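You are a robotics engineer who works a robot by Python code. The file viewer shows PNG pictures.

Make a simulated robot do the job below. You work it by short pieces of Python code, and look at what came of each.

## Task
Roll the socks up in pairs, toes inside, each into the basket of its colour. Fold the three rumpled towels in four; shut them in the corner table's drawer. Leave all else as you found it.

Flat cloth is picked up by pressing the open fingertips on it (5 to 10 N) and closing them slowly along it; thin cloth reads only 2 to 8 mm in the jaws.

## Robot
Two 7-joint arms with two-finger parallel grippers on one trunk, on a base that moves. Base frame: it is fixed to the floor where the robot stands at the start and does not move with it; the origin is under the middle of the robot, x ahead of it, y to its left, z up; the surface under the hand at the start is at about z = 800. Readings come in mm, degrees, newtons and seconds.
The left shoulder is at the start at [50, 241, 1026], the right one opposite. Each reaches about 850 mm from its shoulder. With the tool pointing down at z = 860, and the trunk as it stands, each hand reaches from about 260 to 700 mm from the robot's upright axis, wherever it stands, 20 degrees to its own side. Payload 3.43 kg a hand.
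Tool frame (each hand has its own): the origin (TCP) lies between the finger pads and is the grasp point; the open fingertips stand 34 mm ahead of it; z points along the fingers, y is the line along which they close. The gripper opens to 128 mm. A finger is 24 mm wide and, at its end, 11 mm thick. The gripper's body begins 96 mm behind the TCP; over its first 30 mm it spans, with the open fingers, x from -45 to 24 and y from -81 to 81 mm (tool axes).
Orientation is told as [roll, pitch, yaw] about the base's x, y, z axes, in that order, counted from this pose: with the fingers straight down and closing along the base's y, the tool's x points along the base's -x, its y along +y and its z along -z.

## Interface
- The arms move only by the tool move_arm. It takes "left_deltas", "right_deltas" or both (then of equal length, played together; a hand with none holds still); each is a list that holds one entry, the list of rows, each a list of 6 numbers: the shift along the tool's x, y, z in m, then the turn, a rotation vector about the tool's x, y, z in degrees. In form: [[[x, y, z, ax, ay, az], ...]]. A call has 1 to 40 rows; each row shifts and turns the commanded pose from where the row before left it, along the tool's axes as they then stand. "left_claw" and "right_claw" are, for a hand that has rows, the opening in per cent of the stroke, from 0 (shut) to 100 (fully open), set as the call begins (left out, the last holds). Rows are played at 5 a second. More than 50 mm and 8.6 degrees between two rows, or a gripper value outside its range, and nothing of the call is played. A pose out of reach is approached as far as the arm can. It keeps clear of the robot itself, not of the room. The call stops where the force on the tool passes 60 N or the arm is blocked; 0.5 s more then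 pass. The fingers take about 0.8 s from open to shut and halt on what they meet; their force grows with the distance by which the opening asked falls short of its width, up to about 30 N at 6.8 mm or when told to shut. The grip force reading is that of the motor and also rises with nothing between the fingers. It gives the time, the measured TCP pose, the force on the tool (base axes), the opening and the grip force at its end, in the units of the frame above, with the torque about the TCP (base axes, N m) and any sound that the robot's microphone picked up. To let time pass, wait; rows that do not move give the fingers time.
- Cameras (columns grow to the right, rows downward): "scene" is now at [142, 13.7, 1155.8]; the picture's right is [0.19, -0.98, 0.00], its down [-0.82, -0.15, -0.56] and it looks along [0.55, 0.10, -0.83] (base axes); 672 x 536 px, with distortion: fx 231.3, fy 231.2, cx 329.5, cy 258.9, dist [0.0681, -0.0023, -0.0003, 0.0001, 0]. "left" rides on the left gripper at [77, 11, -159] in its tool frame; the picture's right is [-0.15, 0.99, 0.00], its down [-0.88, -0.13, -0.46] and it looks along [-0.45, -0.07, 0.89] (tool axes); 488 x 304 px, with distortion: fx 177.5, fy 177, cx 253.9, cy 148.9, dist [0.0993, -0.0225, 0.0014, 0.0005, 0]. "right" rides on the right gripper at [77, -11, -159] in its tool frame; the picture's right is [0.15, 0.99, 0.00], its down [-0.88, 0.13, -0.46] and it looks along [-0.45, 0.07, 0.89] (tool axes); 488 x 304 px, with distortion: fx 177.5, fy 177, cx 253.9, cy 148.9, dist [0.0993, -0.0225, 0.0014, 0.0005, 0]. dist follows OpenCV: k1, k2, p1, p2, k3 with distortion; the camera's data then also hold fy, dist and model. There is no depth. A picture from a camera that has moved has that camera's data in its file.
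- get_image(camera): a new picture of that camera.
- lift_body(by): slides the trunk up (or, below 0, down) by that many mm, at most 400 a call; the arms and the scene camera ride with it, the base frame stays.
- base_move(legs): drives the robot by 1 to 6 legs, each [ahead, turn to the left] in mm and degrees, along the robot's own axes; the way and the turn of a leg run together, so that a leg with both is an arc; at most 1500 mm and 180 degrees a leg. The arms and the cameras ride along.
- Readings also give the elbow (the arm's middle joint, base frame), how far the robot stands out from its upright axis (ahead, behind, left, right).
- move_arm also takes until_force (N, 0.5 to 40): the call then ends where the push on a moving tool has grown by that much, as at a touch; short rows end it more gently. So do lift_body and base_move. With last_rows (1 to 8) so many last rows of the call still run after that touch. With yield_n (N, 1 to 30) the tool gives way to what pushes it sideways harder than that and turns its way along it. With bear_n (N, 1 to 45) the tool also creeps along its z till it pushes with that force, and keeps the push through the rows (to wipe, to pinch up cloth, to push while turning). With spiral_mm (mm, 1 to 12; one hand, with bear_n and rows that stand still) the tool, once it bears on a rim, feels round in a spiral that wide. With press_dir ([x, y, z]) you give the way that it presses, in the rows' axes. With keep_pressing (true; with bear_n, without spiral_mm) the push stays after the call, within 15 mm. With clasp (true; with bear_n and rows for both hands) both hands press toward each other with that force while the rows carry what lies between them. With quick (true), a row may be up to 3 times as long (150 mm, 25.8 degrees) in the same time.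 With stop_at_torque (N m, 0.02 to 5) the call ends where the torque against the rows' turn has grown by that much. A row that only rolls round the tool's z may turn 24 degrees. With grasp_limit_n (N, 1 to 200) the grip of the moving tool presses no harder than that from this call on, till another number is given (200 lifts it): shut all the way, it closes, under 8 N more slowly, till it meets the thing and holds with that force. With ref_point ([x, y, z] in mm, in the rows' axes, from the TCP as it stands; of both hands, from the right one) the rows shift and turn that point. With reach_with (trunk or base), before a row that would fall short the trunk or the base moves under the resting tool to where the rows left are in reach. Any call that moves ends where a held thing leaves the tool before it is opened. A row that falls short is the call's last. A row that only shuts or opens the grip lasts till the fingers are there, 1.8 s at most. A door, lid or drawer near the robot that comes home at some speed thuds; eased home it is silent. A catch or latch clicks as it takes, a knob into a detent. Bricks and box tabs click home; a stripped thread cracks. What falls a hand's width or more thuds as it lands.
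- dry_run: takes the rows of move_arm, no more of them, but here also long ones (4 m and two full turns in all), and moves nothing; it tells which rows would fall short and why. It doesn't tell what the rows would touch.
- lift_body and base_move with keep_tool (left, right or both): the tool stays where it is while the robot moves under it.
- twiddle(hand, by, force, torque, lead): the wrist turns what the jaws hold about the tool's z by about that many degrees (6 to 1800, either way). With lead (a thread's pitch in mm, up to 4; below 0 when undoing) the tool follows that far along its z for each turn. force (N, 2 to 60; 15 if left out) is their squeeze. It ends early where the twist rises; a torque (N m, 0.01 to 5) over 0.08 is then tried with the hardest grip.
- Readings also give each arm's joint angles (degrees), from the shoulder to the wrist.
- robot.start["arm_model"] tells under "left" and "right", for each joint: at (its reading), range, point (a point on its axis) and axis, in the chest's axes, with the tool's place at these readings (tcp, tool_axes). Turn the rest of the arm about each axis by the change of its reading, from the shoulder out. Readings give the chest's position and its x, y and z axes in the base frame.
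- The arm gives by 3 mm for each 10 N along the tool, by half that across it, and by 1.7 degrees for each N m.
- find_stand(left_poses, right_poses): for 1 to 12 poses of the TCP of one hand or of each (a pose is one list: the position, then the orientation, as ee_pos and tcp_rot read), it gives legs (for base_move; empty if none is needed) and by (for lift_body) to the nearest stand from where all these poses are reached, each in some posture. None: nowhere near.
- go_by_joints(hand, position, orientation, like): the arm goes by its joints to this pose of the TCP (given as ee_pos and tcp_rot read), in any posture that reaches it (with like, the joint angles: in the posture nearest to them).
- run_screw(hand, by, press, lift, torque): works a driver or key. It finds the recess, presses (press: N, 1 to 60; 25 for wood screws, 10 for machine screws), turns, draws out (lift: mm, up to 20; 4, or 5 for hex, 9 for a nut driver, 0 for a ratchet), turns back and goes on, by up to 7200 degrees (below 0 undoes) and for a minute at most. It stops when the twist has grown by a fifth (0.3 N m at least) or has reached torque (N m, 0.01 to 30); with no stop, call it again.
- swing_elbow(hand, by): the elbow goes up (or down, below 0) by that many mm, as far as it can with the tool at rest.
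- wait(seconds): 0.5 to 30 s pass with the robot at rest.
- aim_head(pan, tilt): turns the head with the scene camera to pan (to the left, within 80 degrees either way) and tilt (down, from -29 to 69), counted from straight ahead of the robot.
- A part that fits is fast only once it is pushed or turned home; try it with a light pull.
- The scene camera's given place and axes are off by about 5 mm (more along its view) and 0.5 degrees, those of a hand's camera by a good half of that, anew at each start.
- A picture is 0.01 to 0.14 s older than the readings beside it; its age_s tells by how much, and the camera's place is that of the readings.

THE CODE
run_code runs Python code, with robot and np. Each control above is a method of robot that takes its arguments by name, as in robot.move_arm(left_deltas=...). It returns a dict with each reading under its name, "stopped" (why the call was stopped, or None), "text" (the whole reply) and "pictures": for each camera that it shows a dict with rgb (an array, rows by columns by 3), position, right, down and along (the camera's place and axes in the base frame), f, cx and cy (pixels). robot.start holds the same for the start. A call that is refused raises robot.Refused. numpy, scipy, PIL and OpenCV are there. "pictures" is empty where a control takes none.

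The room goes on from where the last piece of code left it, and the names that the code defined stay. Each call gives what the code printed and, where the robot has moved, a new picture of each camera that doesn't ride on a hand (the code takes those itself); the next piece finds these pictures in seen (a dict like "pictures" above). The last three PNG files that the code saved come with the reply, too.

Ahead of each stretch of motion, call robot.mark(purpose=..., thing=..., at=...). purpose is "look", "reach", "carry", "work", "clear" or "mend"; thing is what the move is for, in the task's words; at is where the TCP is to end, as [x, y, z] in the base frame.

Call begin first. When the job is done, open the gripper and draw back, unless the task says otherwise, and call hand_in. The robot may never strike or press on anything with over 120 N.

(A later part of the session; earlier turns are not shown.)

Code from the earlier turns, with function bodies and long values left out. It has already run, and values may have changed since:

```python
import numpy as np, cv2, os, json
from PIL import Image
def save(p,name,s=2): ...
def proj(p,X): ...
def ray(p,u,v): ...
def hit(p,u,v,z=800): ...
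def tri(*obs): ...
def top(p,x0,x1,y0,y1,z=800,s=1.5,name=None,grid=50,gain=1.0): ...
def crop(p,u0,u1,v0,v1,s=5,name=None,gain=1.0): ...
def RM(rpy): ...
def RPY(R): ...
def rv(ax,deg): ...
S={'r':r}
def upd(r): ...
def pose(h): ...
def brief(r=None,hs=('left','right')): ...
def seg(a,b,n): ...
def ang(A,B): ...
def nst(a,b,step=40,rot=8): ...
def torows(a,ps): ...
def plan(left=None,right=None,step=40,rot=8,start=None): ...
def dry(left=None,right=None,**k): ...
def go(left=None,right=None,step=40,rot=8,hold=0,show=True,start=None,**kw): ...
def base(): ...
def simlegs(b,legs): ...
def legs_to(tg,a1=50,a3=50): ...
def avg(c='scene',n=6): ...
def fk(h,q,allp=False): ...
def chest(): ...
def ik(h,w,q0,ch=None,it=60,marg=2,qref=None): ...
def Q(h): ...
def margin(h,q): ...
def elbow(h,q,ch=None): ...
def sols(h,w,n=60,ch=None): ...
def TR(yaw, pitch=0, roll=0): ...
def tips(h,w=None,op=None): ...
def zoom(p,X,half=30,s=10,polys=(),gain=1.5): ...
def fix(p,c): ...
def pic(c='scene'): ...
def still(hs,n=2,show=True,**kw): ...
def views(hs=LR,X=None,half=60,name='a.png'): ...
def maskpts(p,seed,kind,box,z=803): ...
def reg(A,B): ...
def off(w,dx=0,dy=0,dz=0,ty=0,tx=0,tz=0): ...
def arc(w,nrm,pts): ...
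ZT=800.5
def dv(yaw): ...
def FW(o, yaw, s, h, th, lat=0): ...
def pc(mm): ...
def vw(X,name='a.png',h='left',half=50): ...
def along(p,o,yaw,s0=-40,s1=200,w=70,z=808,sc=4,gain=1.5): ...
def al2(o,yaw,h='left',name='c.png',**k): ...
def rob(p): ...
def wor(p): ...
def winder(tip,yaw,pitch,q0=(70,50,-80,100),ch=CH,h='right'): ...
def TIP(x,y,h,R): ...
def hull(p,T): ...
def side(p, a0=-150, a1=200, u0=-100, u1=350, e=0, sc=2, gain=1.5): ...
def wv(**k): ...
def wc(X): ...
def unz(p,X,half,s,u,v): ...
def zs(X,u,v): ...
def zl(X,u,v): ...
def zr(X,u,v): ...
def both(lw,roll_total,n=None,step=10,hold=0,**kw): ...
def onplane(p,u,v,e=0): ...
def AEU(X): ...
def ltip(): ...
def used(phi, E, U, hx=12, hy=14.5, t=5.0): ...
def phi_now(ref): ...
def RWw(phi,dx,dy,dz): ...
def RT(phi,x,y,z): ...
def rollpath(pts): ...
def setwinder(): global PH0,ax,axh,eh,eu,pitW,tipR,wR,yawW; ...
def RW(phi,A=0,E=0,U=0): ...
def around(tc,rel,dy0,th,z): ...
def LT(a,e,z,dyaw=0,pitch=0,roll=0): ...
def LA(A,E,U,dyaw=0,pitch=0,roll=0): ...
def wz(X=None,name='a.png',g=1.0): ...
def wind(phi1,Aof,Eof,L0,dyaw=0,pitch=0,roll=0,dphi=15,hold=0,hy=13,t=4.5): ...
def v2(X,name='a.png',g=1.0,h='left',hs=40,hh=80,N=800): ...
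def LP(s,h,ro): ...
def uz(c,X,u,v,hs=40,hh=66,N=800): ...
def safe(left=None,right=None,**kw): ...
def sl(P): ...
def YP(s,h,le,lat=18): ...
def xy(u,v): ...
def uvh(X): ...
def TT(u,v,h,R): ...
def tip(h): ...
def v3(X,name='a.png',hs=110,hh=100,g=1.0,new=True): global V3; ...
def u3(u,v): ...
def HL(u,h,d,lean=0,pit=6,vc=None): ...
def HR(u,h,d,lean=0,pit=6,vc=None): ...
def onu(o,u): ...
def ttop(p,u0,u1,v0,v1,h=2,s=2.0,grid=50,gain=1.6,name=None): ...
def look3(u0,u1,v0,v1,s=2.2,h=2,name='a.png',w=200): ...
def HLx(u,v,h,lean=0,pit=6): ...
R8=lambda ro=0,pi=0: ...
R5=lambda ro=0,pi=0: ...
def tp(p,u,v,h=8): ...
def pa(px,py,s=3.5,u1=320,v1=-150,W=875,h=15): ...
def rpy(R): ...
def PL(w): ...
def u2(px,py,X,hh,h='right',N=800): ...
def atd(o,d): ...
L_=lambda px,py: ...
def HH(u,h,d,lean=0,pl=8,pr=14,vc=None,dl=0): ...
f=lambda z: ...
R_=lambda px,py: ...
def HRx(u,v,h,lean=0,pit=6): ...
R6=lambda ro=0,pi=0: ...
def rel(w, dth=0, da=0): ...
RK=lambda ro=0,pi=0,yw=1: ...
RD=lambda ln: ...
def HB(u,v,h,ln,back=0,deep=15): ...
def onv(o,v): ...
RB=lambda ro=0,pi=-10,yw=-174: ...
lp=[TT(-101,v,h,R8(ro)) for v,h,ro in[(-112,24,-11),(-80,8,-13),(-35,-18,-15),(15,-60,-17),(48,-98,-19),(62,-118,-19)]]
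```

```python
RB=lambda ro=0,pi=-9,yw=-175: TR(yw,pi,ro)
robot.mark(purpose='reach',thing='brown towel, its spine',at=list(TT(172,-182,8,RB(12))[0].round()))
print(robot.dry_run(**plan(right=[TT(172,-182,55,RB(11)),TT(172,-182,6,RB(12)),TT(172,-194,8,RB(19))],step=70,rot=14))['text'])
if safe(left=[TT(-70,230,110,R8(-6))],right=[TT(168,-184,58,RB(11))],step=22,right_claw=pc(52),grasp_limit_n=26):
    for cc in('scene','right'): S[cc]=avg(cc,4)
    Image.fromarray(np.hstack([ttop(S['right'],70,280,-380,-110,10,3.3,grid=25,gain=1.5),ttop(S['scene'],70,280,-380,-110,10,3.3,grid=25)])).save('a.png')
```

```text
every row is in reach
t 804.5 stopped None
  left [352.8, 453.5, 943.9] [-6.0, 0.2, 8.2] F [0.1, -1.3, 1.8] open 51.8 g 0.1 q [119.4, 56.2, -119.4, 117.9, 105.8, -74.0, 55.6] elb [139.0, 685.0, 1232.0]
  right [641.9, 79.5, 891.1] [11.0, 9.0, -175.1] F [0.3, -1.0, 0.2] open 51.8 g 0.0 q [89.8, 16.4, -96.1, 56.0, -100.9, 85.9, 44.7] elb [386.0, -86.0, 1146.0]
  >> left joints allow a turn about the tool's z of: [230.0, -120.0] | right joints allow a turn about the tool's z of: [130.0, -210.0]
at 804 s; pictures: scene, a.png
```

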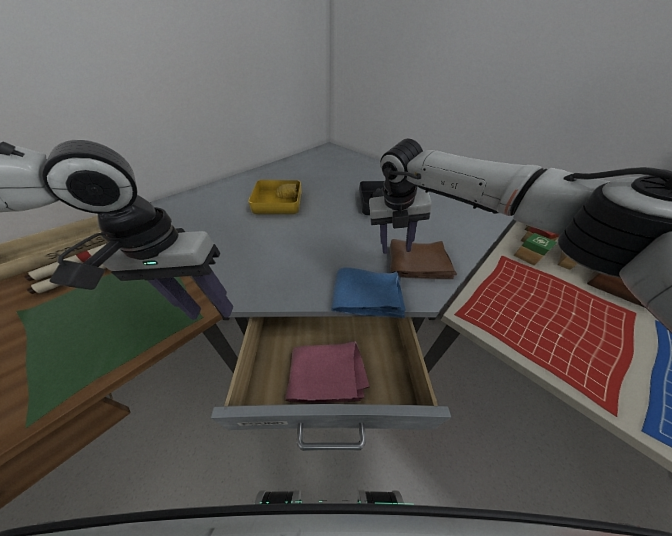

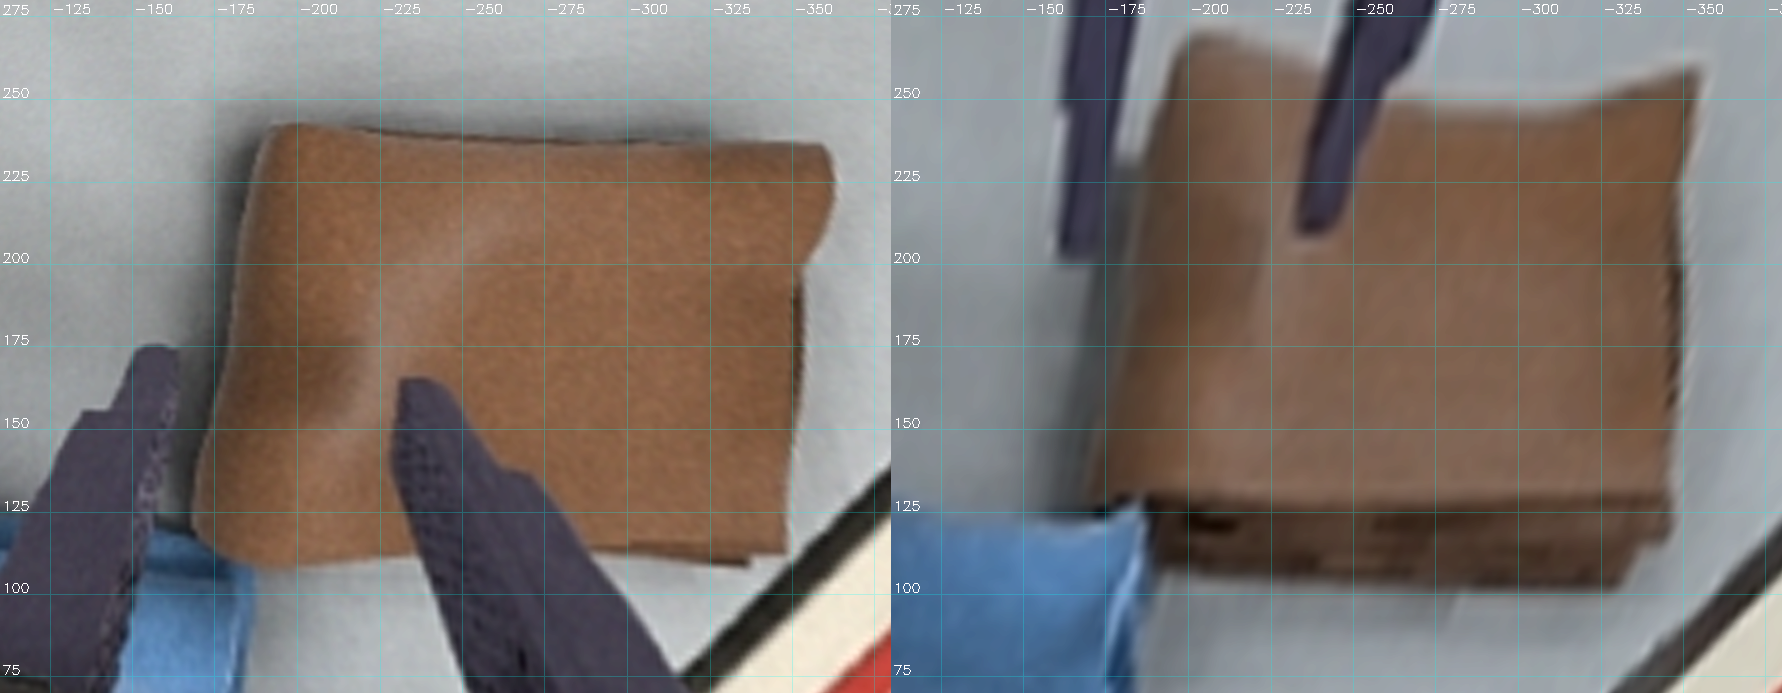

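```python
RB=lambda ro=0,pi=-8,yw=-179: TR(yw,pi,ro)
safe(right=[TT(172,-194,34,RB(12)),TT(172,-194,13,RB(12))],step=[14,10],show=False)
still(['right'],4,bear_n=8)
t0=uvh(tip('right')); print(t0)
v2(tip('right'),h='right',hs=24,hh=60,name='b.png')
go(right=[TT(t0[0]-1.5,t0[1]-12,t0[2]+1,RB(19))],step=2.05,right_claw=0,hold=4)
print(uvh(tip('right')))
v2(tip('right'),h='right',hs=24,hh=60)
```

```text
t 806.8 stopped None
  right [649.4, 70.6, 841.7] [11.7, 8.0, -179.0] F [-0.9, 1.1, 6.9] open 51.8 g 0.1 q [84.9, 12.9, -97.4, 47.1, -101.9, 82.5, 44.4] elb [385.0, -67.0, 1119.0]
  >> right joints allow a turn about the tool's z of: [130.0, -210.0]
[ 173.1 -194.9    8.2]
t 808.9 stopped None
  right [649.7, 61.8, 842.3] [19.3, 8.3, -179.0] F [0.0, -0.7, 7.3] open 12.1 g 22.3 q [85.1, 8.4, -100.7, 42.4, -104.6, 86.0, 45.0] elb [385.0, -43.0, 1119.0]
  >> right joints allow a turn about the tool's z of: [130.0, -210.0]
[ 171.6 -208.    10. ]
at 809 s; pictures: scene, b.png, a.png
```

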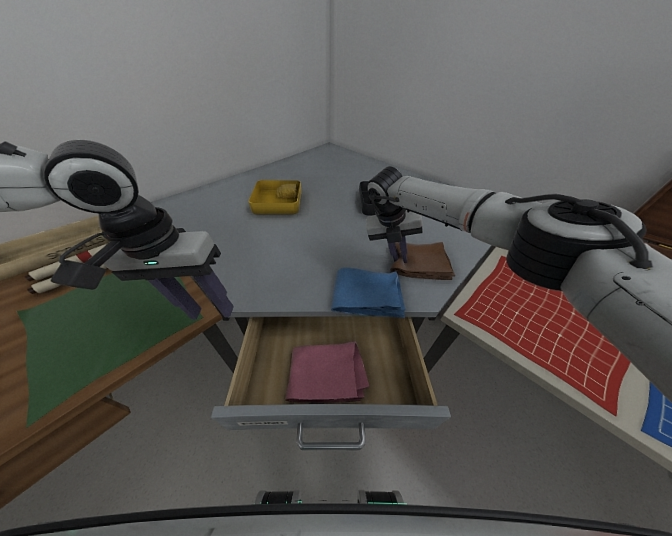

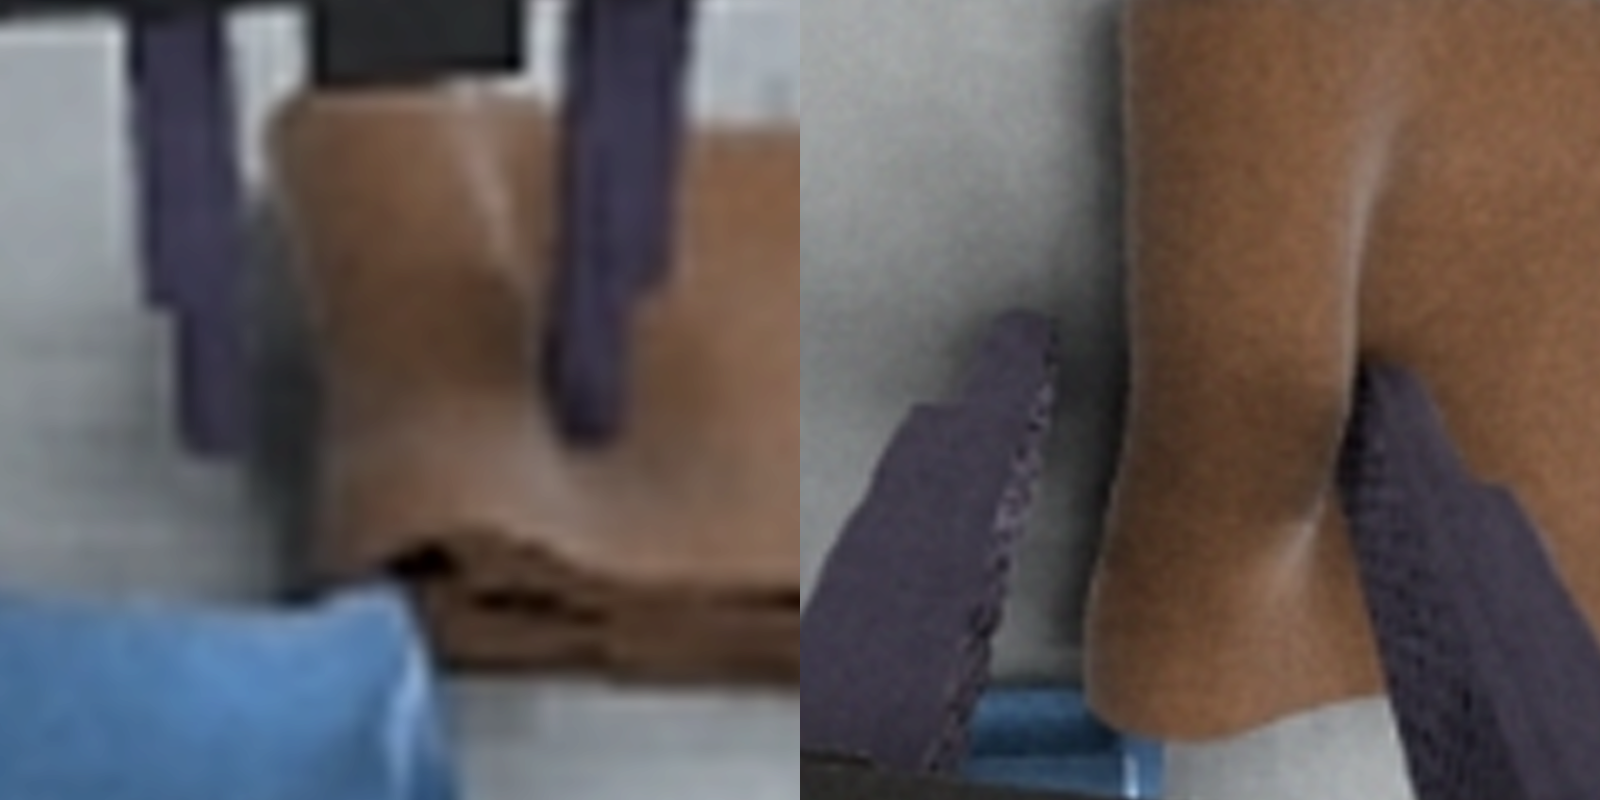

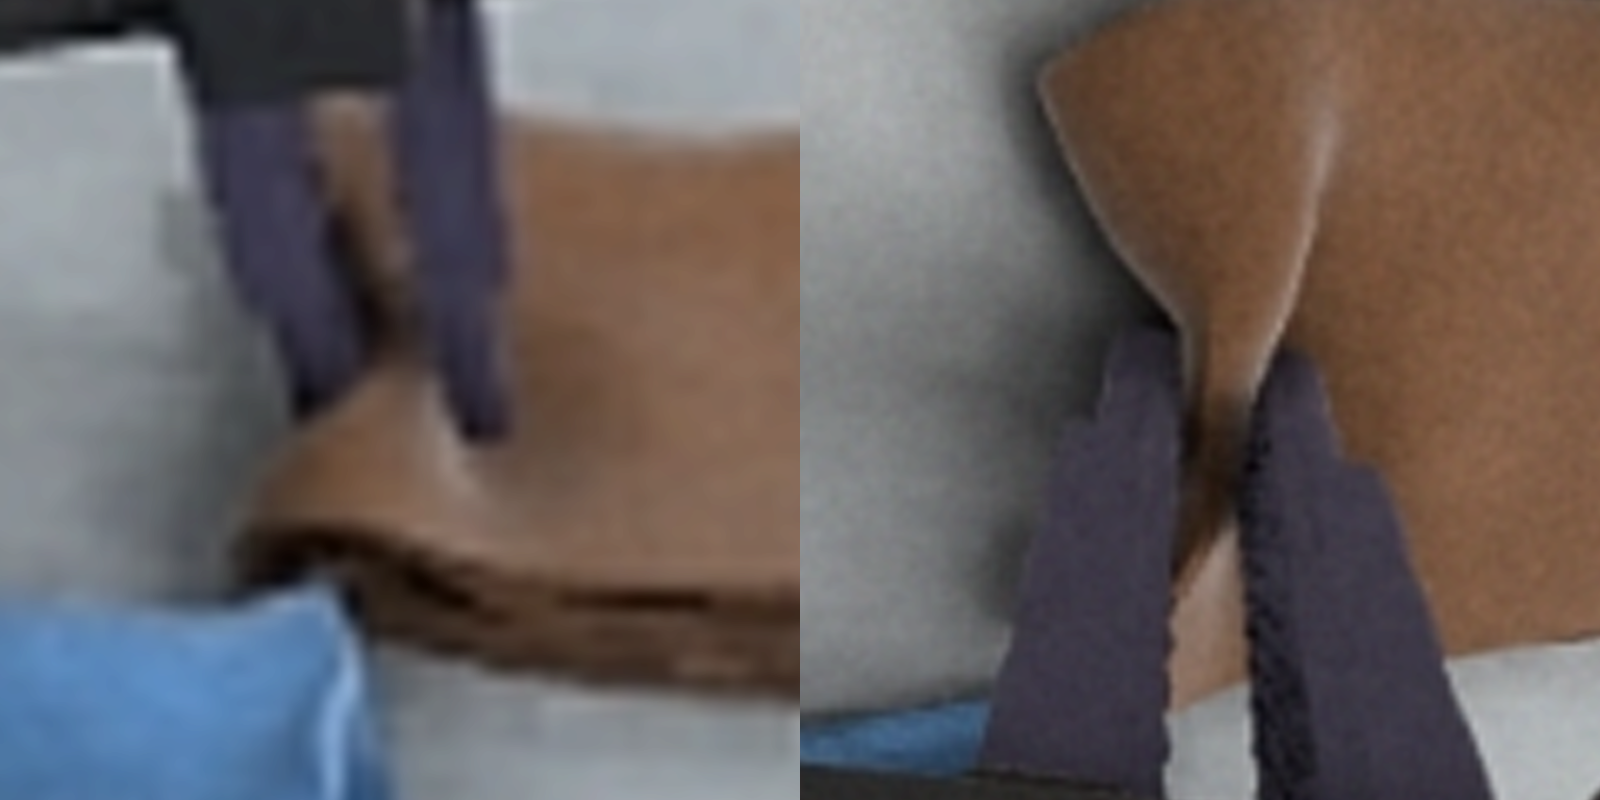

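```python
rw=[TT(175,-212,45,RB(15)),TT(170,-226,125,RB(7)),TT(150,-238,200,RB(0))]
robot.mark(purpose='carry',thing='brown towel into the drawer',at=list(TT(-98,-45,-95,R8(19))[0].round()))
safe(right=rw,step=[12,18,20])
v3(tip('right')-[0,0,80],hs=60,hh=80)
```

```text
t 812.2 stopped None
  right [633.8, 17.4, 1030.1] [0.0, 7.7, -178.9] F [0.4, 0.5, -0.3] open 10.5 g 29.7 q [100.6, 30.0, -86.8, 61.7, -90.7, 95.8, 38.7] elb [366.0, -159.0, 1201.0]
  >> right joints allow a turn about the tool's z of: [130.0, -210.0]
at 813 s; pictures: scene, a.png
```

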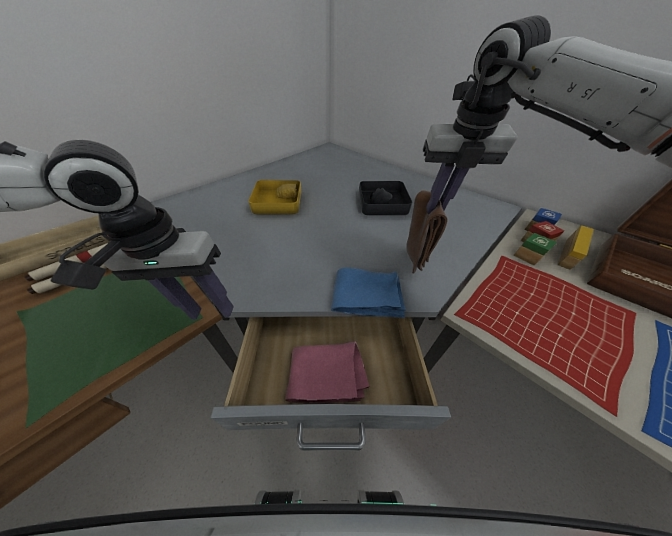

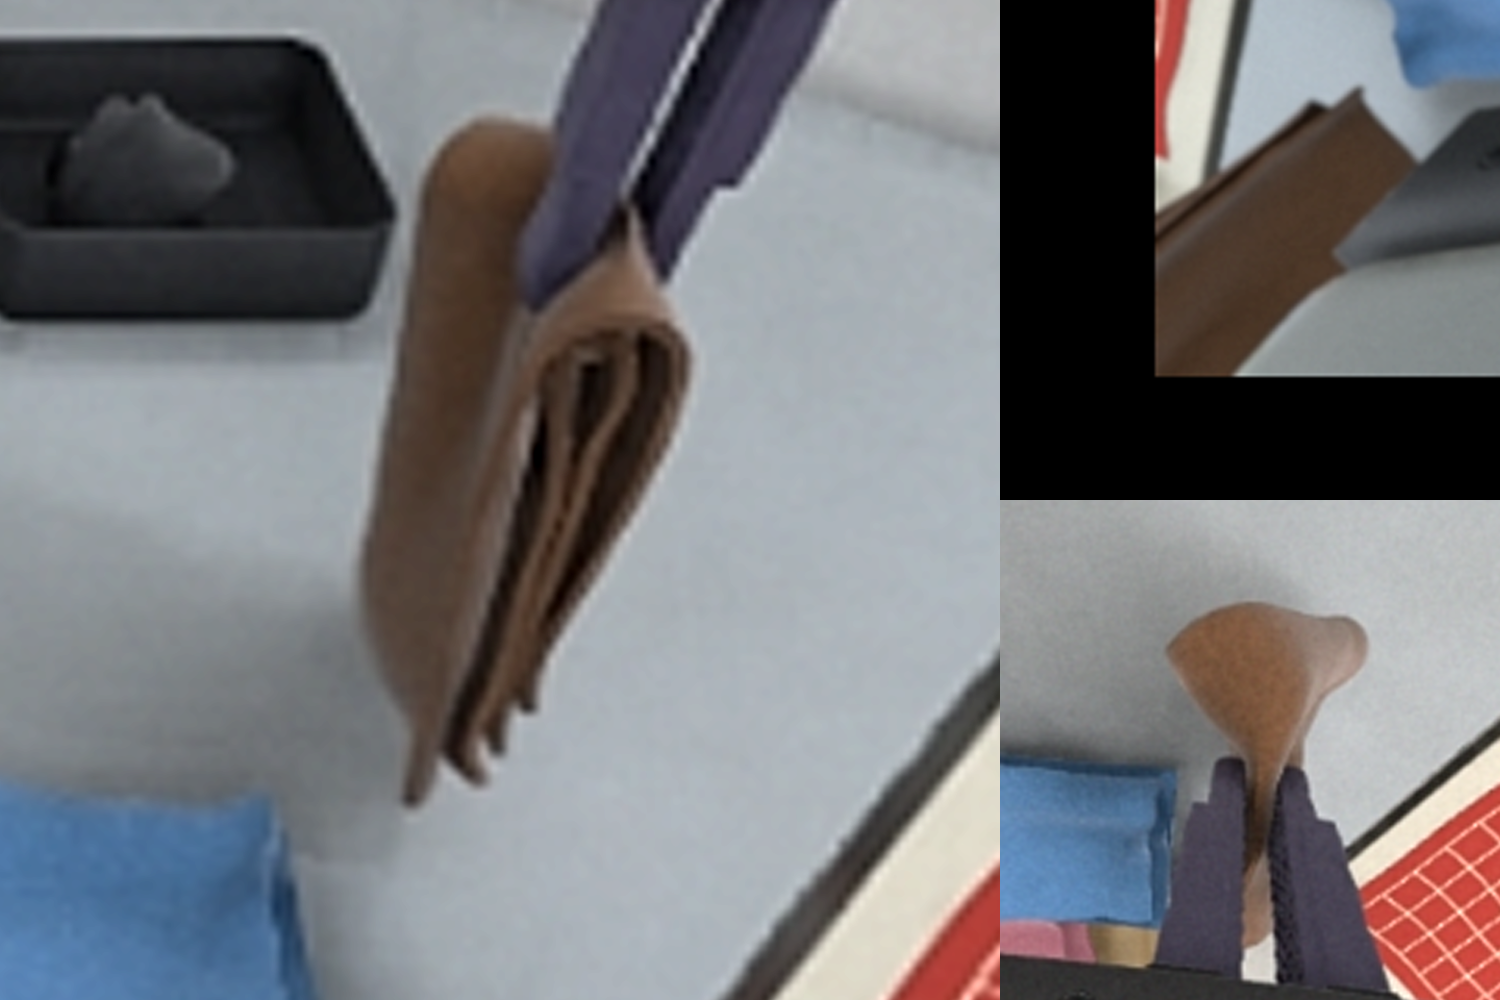

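```python
print(tip('left'),tip('right'))
```

```text
[353.38163394 449.72394743 909.88031026] [638.35469078  17.48745453 996.40657121]
at 813 s; pictures: none, as the robot has not moved
```

```python
for cc in('scene','left','right'): S[cc]=avg(cc,3)
S['p']=S['scene']
im=np.clip(S['scene']['rgb'].astype(float)*1.6,0,255).astype(np.uint8)
Image.fromarray(cv2.resize(im,None,fx=2.2,fy=2.2,interpolation=cv2.INTER_CUBIC)).save('a.png')
ttop(S['scene'],-260,60,-260,260,h=-105,s=2.5,name='b.png')
Image.fromarray(np.hstack([cv2.resize(np.clip(S[c]['rgb']*1.4,0,255).astype(np.uint8),None,fx=2,fy=2,interpolation=cv2.INTER_CUBIC) for c in('left','right')])).save('c.png')
brief()
print(uvh(tip('left')),uvh(tip('right')))
```

```text
t 812.2 stopped None
  left [353.0, 453.2, 943.7] [-5.9, 0.2, 8.2] F [-0.3, 0.2, 0.9] open 51.8 g 0.1 q [119.4, 56.0, -119.5, 117.9, 105.8, -74.0, 55.8] elb [140.0, 685.0, 1232.0]
  right [633.8, 17.4, 1030.1] [0.0, 7.7, -178.9] F [0.4, 0.5, -0.3] open 10.5 g 29.7 q [100.6, 30.0, -86.8, 61.7, -90.7, 95.8, 38.7] elb [366.0, -159.0, 1201.0]
  >> right joints allow a turn about the tool's z of: [130.0, -210.0]
[-69.5 230.  109.4] [ 150.9 -238.5  195.9]
at 814 s; pictures: a.png, b.png, c.png
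```

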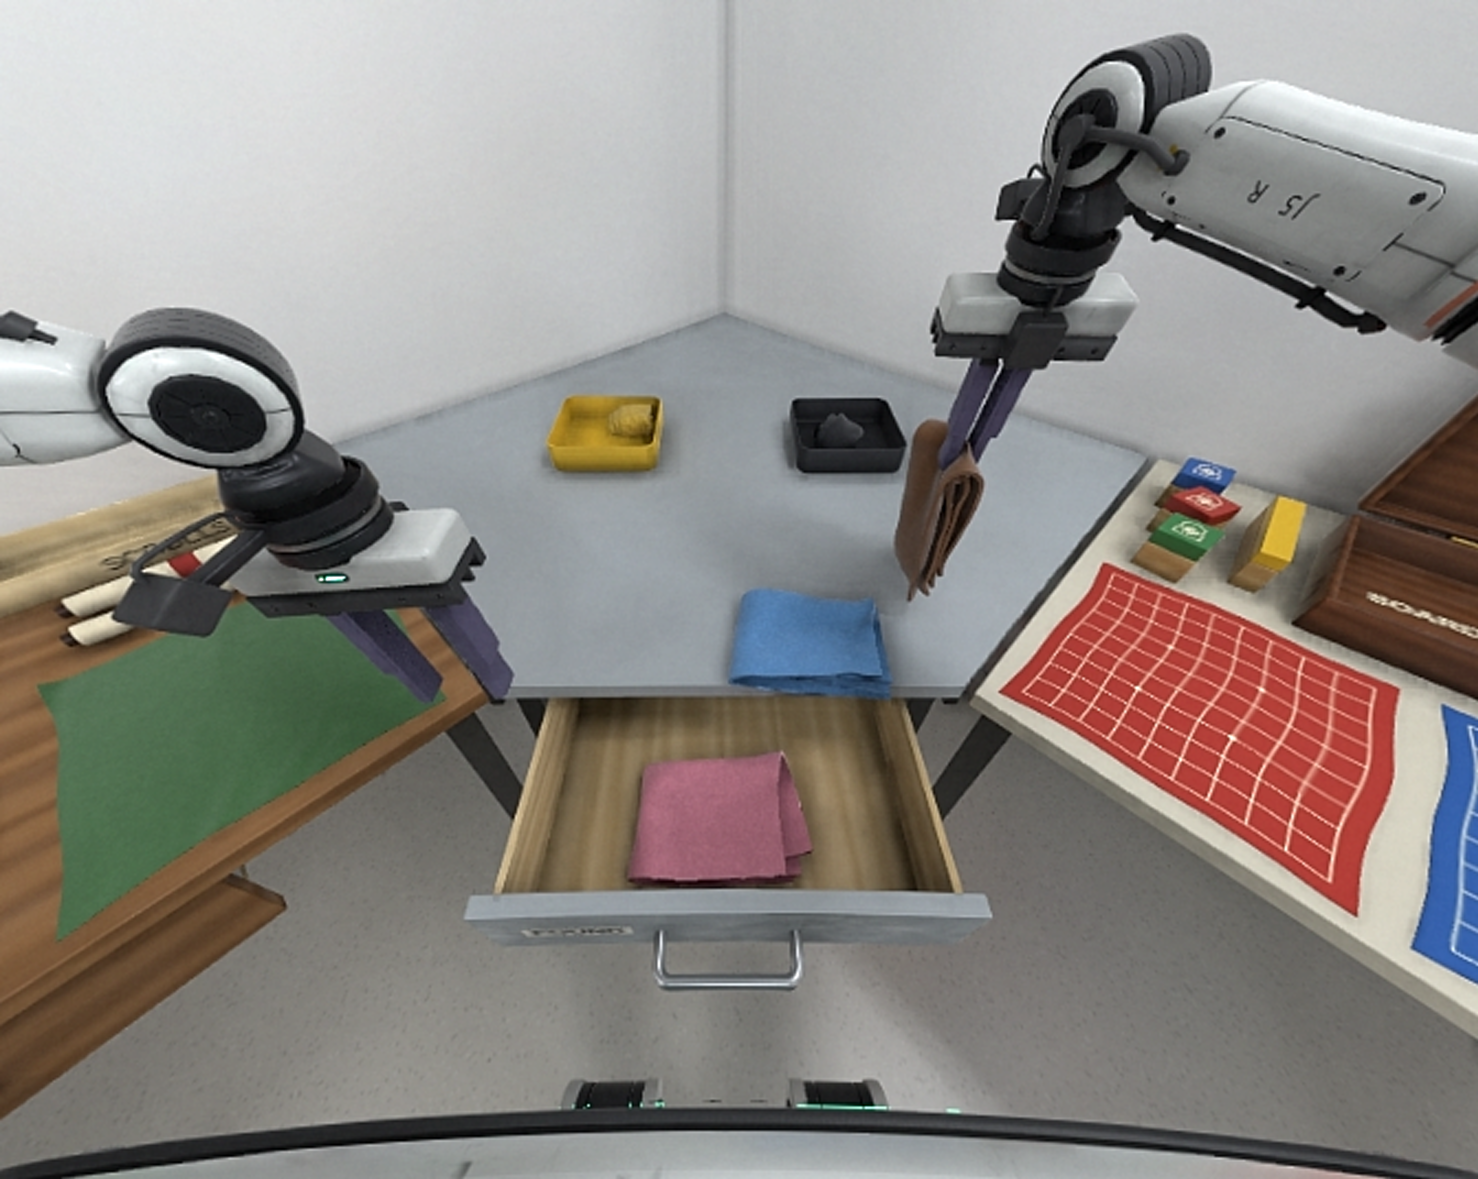

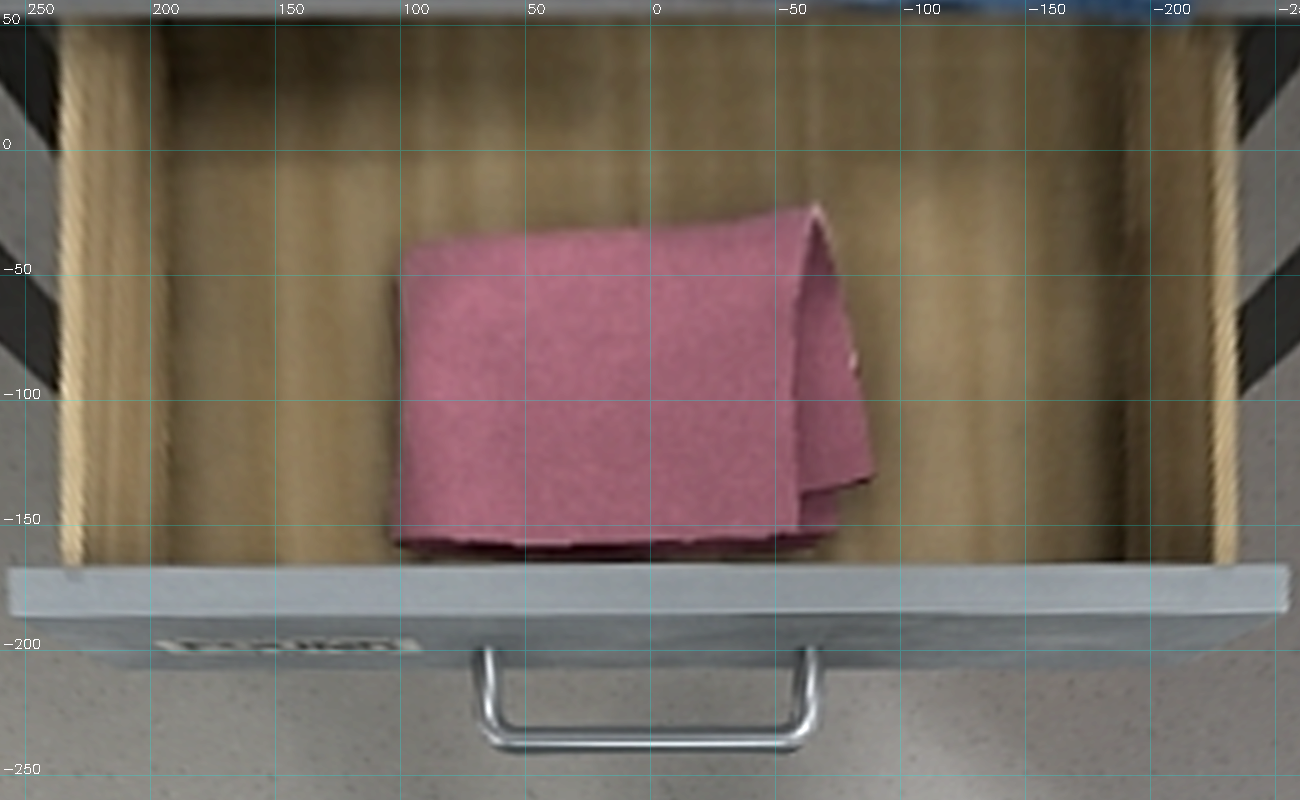

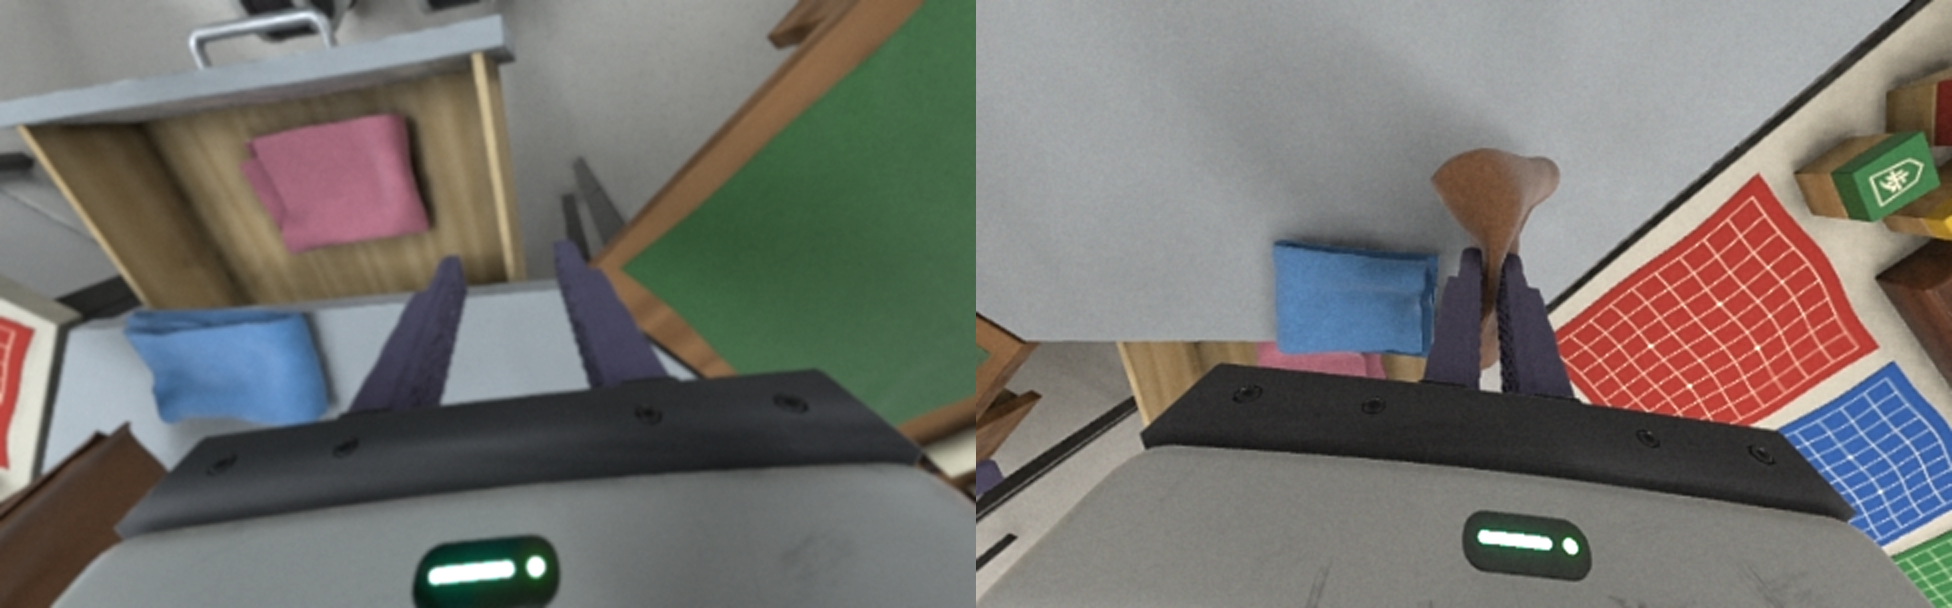

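```python
RW=lambda ro=0,yw=8.2,pi=-8: TR(yw,pi,ro)
wr=[TT(60,-225,205,RW(0,-130)),TT(-40,-150,205,RW(0,-70)),TT(-92,-30,170,RW(3,-15)),TT(-98,70,110,RW(8)),TT(-98,120,62,RW(11))]
wl=[TT(-45,236,110,R8(-7)),TT(-20,242,110,R8(-8)),TT(10,246,110,R8(-9)),TT(30,250,110,R8(-10)),TT(30,250,110,R8(-10))]
lay=[TT(-98,125,40,RW(11)),TT(-98,92,22,RW(13)),TT(-98,48,-3,RW(15)),TT(-98,2,-42,RW(17)),TT(-98,-28,-76,RW(19)),TT(-98,-40,-88,RW(19))]
dry(left=wl,right=wr+lay,step=60,rot=12)
```

```text
every row is in reach
at 814 s; pictures: scene
```

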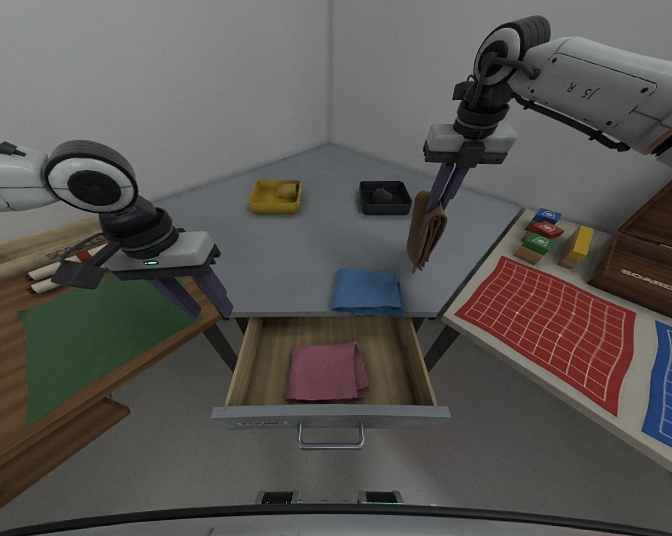

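```python
robot.mark(purpose='carry',thing='brown towel into the drawer',at=[float(x) for x in lay[-1][0]])
wr[-1]=TT(-98,120,70,RW(11))
r=go(left=wl,right=wr,step=26,rot=7,hold=2)
print(uvh(tip('left')),uvh(tip('right')))
v3([*xy(-98,100),ZT-30],hs=110,hh=120)
```

```text
t 821.3 stopped None
  left [448.9, 488.9, 944.9] [-10.0, -0.4, 8.1] F [-0.9, 0.4, 2.8] open 51.8 g 0.2 q [112.2, 49.3, -116.2, 93.0, 111.7, -74.0, 37.5] elb [177.0, 666.0, 1222.0]
  right [346.3, 331.8, 903.0] [11.0, 7.9, 8.0] F [-1.1, -0.2, -0.2] open 9.9 g 30.2 q [81.9, 1.8, -83.9, 87.4, -89.6, 85.2, -94.4] elb [379.0, -8.0, 1107.0]
  >> left joints allow a turn about the tool's z of: [210.0, -140.0] | right joints allow a turn about the tool's z of: [270.0, -70.0]
[ 30.8 249.2 110.9] [-97.9 120.8  69.4]
at 822 s; pictures: scene, a.png
```

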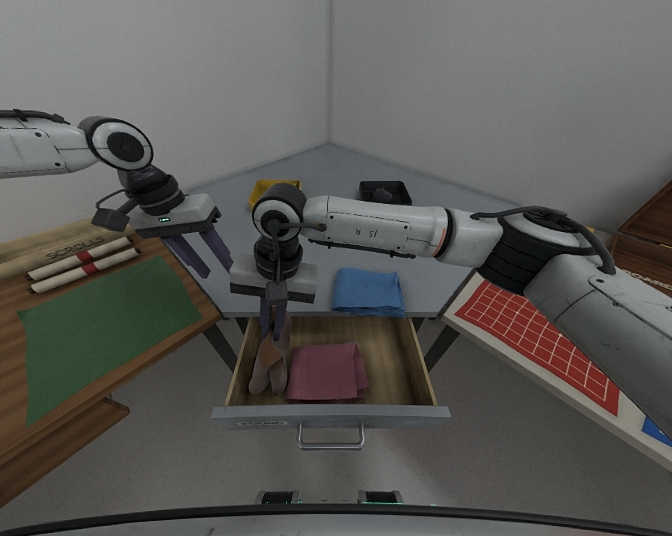

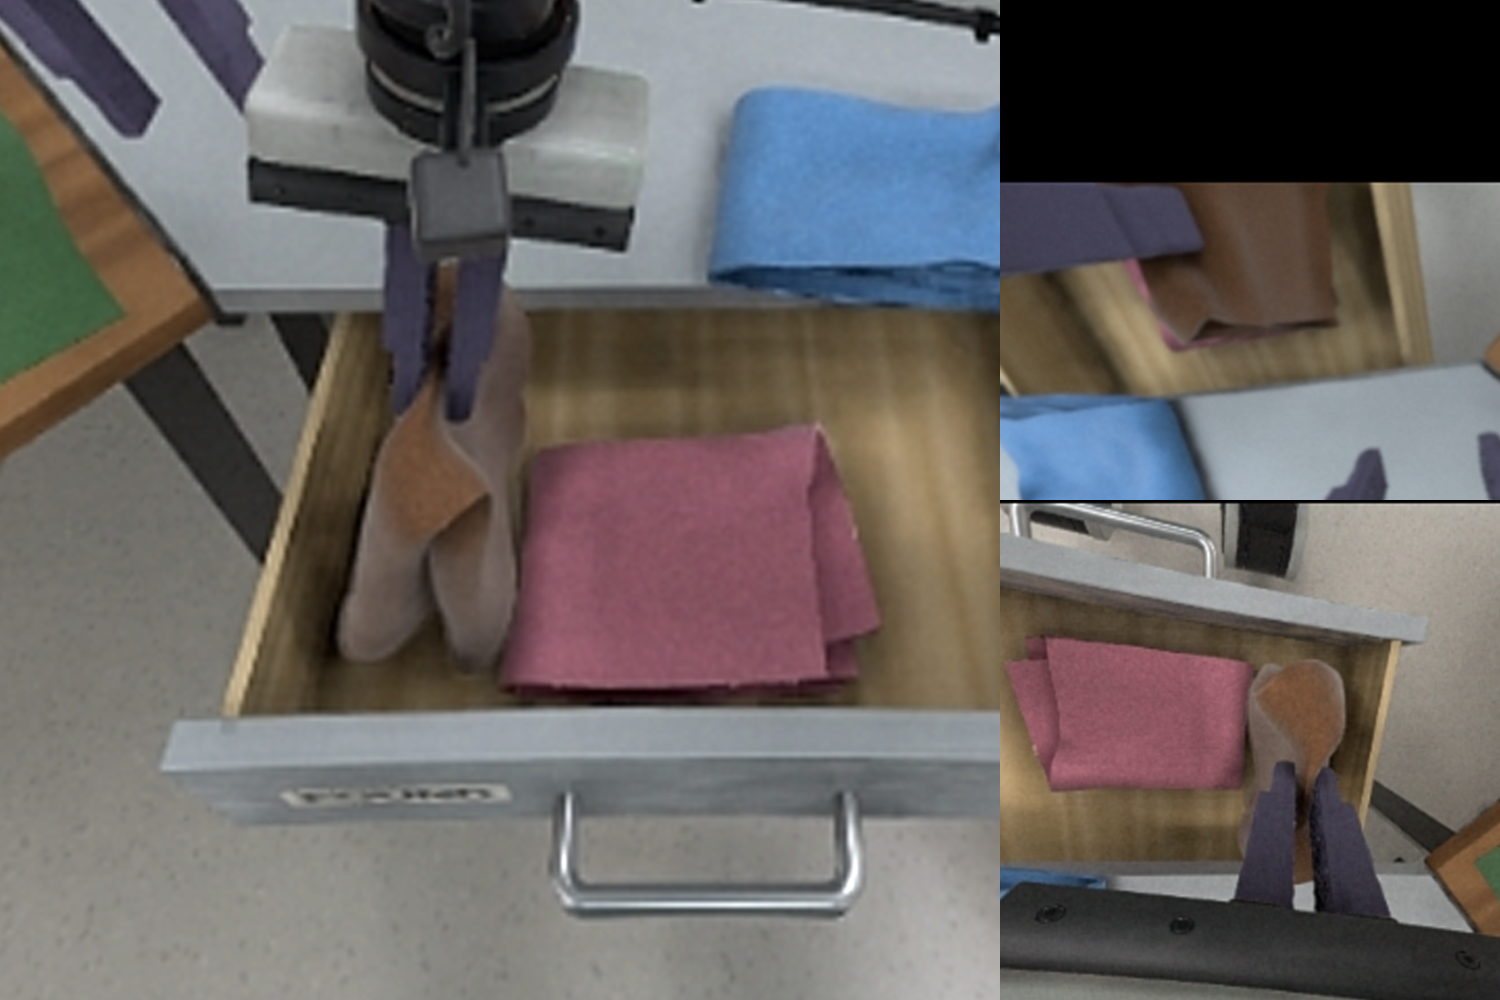

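```python
for q in [(362,658),(475,672),(488,495),(430,540),(510,290)]:
    c,px=u3(*q) if len(u3(*q))==2 else (None,None)
    print(q,u3(*q))
Image.fromarray(np.vstack([cv2.resize(np.clip(S[c]['rgb']*1.5,0,255).astype(np.uint8),None,fx=3,fy=3,interpolation=cv2.INTER_CUBIC) for c in('left','right')])).save('c.png')
```

```text
(362, 658) ({'position': array([ 145. ,  192.4, 1293.4]), 'right': array([ 0.142 , -0.9899,  0.    ]), 'down': array([-0.7002, -0.1005, -0.7068]), 'along': array([ 0.6997,  0.1004, -0.7074]), 'f': 231.3, 'cx': 328.5, 'cy': 260.4, 'fy': 231.2, 'dist': array([ 0.0681, -0.0023, -0.0003,  0.0001,  0.    ]), 'model': 'radial', 'age_s': 0.096, 'rgb': array([[[145, 147, 146],
        [144, 145, 146],
        [143, 145, 144],
        ...,
        [125, 126, 126],
        [125, 127, 127],
        [126, 127, 128]],

       [[144, 145, 146],
        [143, 145, 145],
        [144, 145, 145],
        ...,
        [125, 125, 126],
        [125, 126, 127],
        [124, 125, 127]],

       [[143, 145, 145],
        [143, 145, 145],
        [144, 145, 145],
        ...,
        [124, 125, 126],
        [124, 125, 126],
        [123, 124, 125]],

       ...,

       [[ 29,  28,  28],
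        [ 27,  27,  27],
        [ 28,  28,  29],
        ...,
        [ 41,  42,  42],
        [ 47,  47,  47],
        [ 55,  54,  54]],

       [[ 26,  25,  26],
        [ 26,  27,  27],
        [ 27,  28,  28],
        ...,
        [ 36,  37,  38],
        [ 37,  38,  39],
        [ 39,  39,  41]],

       [[ 29,  29,  30],
        [ 28,  29,  29],
        [ 28,  29,  29],
        ...,
        [ 37,  37,  39],
        [ 37,  38,  39],
        [ 37,  39,  40]]], shape=(536, 672, 3), dtype=uint8)}, 254.6875, 392.8075)
(475, 672) ({'position': array([ 145. ,  192.4, 1293.4]), 'right': array([ 0.142 , -0.9899,  0.    ]), 'down': array([-0.7002, -0.1005, -0.7068]), 'along': array([ 0.6997,  0.1004, -0.7074]), 'f': 231.3, 'cx': 328.5, 'cy': 260.4, 'fy': 231.2, 'dist': array([ 0.0681, -0.0023, -0.0003,  0.0001,  0.    ]), 'model': 'radial', 'age_s': 0.096, 'rgb': array([[[145, 147, 146],
        [144, 145, 146],
        [143, 145, 144],
        ...,
        [125, 126, 126],
        [125, 127, 127],
        [126, 127, 128]],

       [[144, 145, 146],
        [143, 145, 145],
        [144, 145, 145],
        ...,
        [125, 125, 126],
        [125, 126, 127],
        [124, 125, 127]],

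       [[143, 145, 145],
        [143, 145, 145],
        [144, 145, 145],
        ...,
        [124, 125, 126],
        [124, 125, 126],
        [123, 124, 125]],

       ...,

       [[ 29,  28,  28],
        [ 27,  27,  27],
        [ 28,  28,  29],
        ...,
        [ 41,  42,  42],
        [ 47,  47,  47],
        [ 55,  54,  54]],

       [[ 26,  25,  26],
        [ 26,  27,  27],
        [ 27,  28,  28],
        ...,
        [ 36,  37,  38],
        [ 37,  38,  39],
        [ 39,  39,  41]],

       [[ 29,  29,  30],
        [ 28,  29,  29],
        [ 28,  29,  29],
        ...,
        [ 37,  37,  39],
        [ 37,  38,  39],
        [ 37,  39,  40]]], shape=(536, 672, 3), dtype=uint8)}, 279.5475, 395.8875)
(488, 495) ({'position': array([ 145. ,  192.4, 1293.4]), 'right': array([ 0.142 , -0.9899,  0.    ]), 'down': array([-0.7002, -0.1005, -0.7068]), 'along': array([ 0.6997,  0.1004, -0.7074]), 'f': 231.3, 'cx': 328.5, 'cy': 260.4, 'fy': 231.2, 'dist': array([ 0.0681, -0.0023, -0.0003,  0.0001,  0.    ]), 'model': 'radial', 'age_s': 0.096, 'rgb': array([[[145, 147, 146],
        [144, 145, 146],
        [143, 145, 144],
        ...,
        [125, 126, 126],
        [125, 127, 127],
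        [126, 127, 128]],

       [[144, 145, 146],
        [143, 145, 145],
        [144, 145, 145],
        ...,
        [125, 125, 126],
        [125, 126, 127],
        [124, 125, 127]],

       [[143, 145, 145],
        [143, 145, 145],
        [144, 145, 145],
        ...,
        [124, 125, 126],
        [124, 125, 126],
        [123, 124, 125]],

       ...,

       [[ 29,  28,  28],
        [ 27,  27,  27],
        [ 28,  28,  29],
        ...,
        [ 41,  42,  42],
        [ 47,  47,  47],
        [ 55,  54,  54]],

       [[ 26,  25,  26],
        [ 26,  27,  27],
        [ 27,  28,  28],
        ...,
        [ 36,  37,  38],
        [ 37,  38,  39],
        [ 39,  39,  41]],

       [[ 29,  29,  30],
        [ 28,  29,  29],
        [ 28,  29,  29],
        ...,
        [ 37,  37,  39],
        [ 37,  38,  39],
        [ 37,  39,  40]]], shape=(536, 672, 3), dtype=uint8)}, 282.4075, 356.9475)
(430, 540) ({'position': array([ 145. ,  192.4, 1293.4]), 'right': array([ 0.142 , -0.9899,  0.    ]), 'down': array([-0.7002, -0.1005, -0.7068]), 'along': array([ 0.6997,  0.1004, -0.7074]), 'f': 231.3, 'cx': 328.5, 'cy': 260.4, 'fy': 231.2, 'dist': array([ 0.0681, -0.0023, -0.0003,  0.0001,  0.    ]), 'model': 'radial', 'age_s': 0.096, 'rgb': array([[[145, 147, 146],
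        [144, 145, 146],
        [143, 145, 144],
        ...,
        [125, 126, 126],
        [125, 127, 127],
        [126, 127, 128]],

       [[144, 145, 146],
        [143, 145, 145],
        [144, 145, 145],
        ...,
        [125, 125, 126],
        [125, 126, 127],
        [124, 125, 127]],

       [[143, 145, 145],
        [143, 145, 145],
        [144, 145, 145],
        ...,
        [124, 125, 126],
        [124, 125, 126],
        [123, 124, 125]],

       ...,

       [[ 29,  28,  28],
        [ 27,  27,  27],
        [ 28,  28,  29],
        ...,
        [ 41,  42,  42],
        [ 47,  47,  47],
        [ 55,  54,  54]],

       [[ 26,  25,  26],
        [ 26,  27,  27],
        [ 27,  28,  28],
        ...,
        [ 36,  37,  38],
        [ 37,  38,  39],
        [ 39,  39,  41]],

       [[ 29,  29,  30],
        [ 28,  29,  29],
        [ 28,  29,  29],
        ...,
        [ 37,  37,  39],
        [ 37,  38,  39],
        [ 37,  39,  40]]], shape=(536, 672, 3), dtype=uint8)}, 269.6475, 366.84749999999997)
(510, 290) ({'position': array([ 145. ,  192.4, 1293.4]), 'right': array([ 0.142 , -0.9899,  0.    ]), 'down': array([-0.7002, -0.1005, -0.7068]), 'along': array([ 0.6997,  0.1004, -0.7074]), 'f': 231.3, 'cx': 328.5, 'cy': 260.4, 'fy': 231.2, 'dist': array([ 0.0681, -0.0023, -0.0003,  0.0001,  0.    ]), 'model': 'radial', 'age_s': 0.096, 'rgb': array([[[145, 147, 146],
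        [144, 145, 146],
        [143, 145, 144],
        ...,
        [125, 126, 126],
        [125, 127, 127],
        [126, 127, 128]],

       [[144, 145, 146],
        [143, 145, 145],
        [144, 145, 145],
        ...,
        [125, 125, 126],
        [125, 126, 127],
        [124, 125, 127]],

       [[143, 145, 145],
        [143, 145, 145],
        [144, 145, 145],
        ...,
        [124, 125, 126],
        [124, 125, 126],
        [123, 124, 125]],

       ...,

       [[ 29,  28,  28],
        [ 27,  27,  27],
        [ 28,  28,  29],
        ...,
        [ 41,  42,  42],
        [ 47,  47,  47],
        [ 55,  54,  54]],

       [[ 26,  25,  26],
        [ 26,  27,  27],
        [ 27,  28,  28],
        ...,
        [ 36,  37,  38],
        [ 37,  38,  39],
        [ 39,  39,  41]],

       [[ 29,  29,  30],
        [ 28,  29,  29],
        [ 28,  29,  29],
        ...,
        [ 37,  37,  39],
        [ 37,  38,  39],
        [ 37,  39,  40]]], shape=(536, 672, 3), dtype=uint8)}, 287.2475, 311.8475)
at 822 s; pictures: c.png
```

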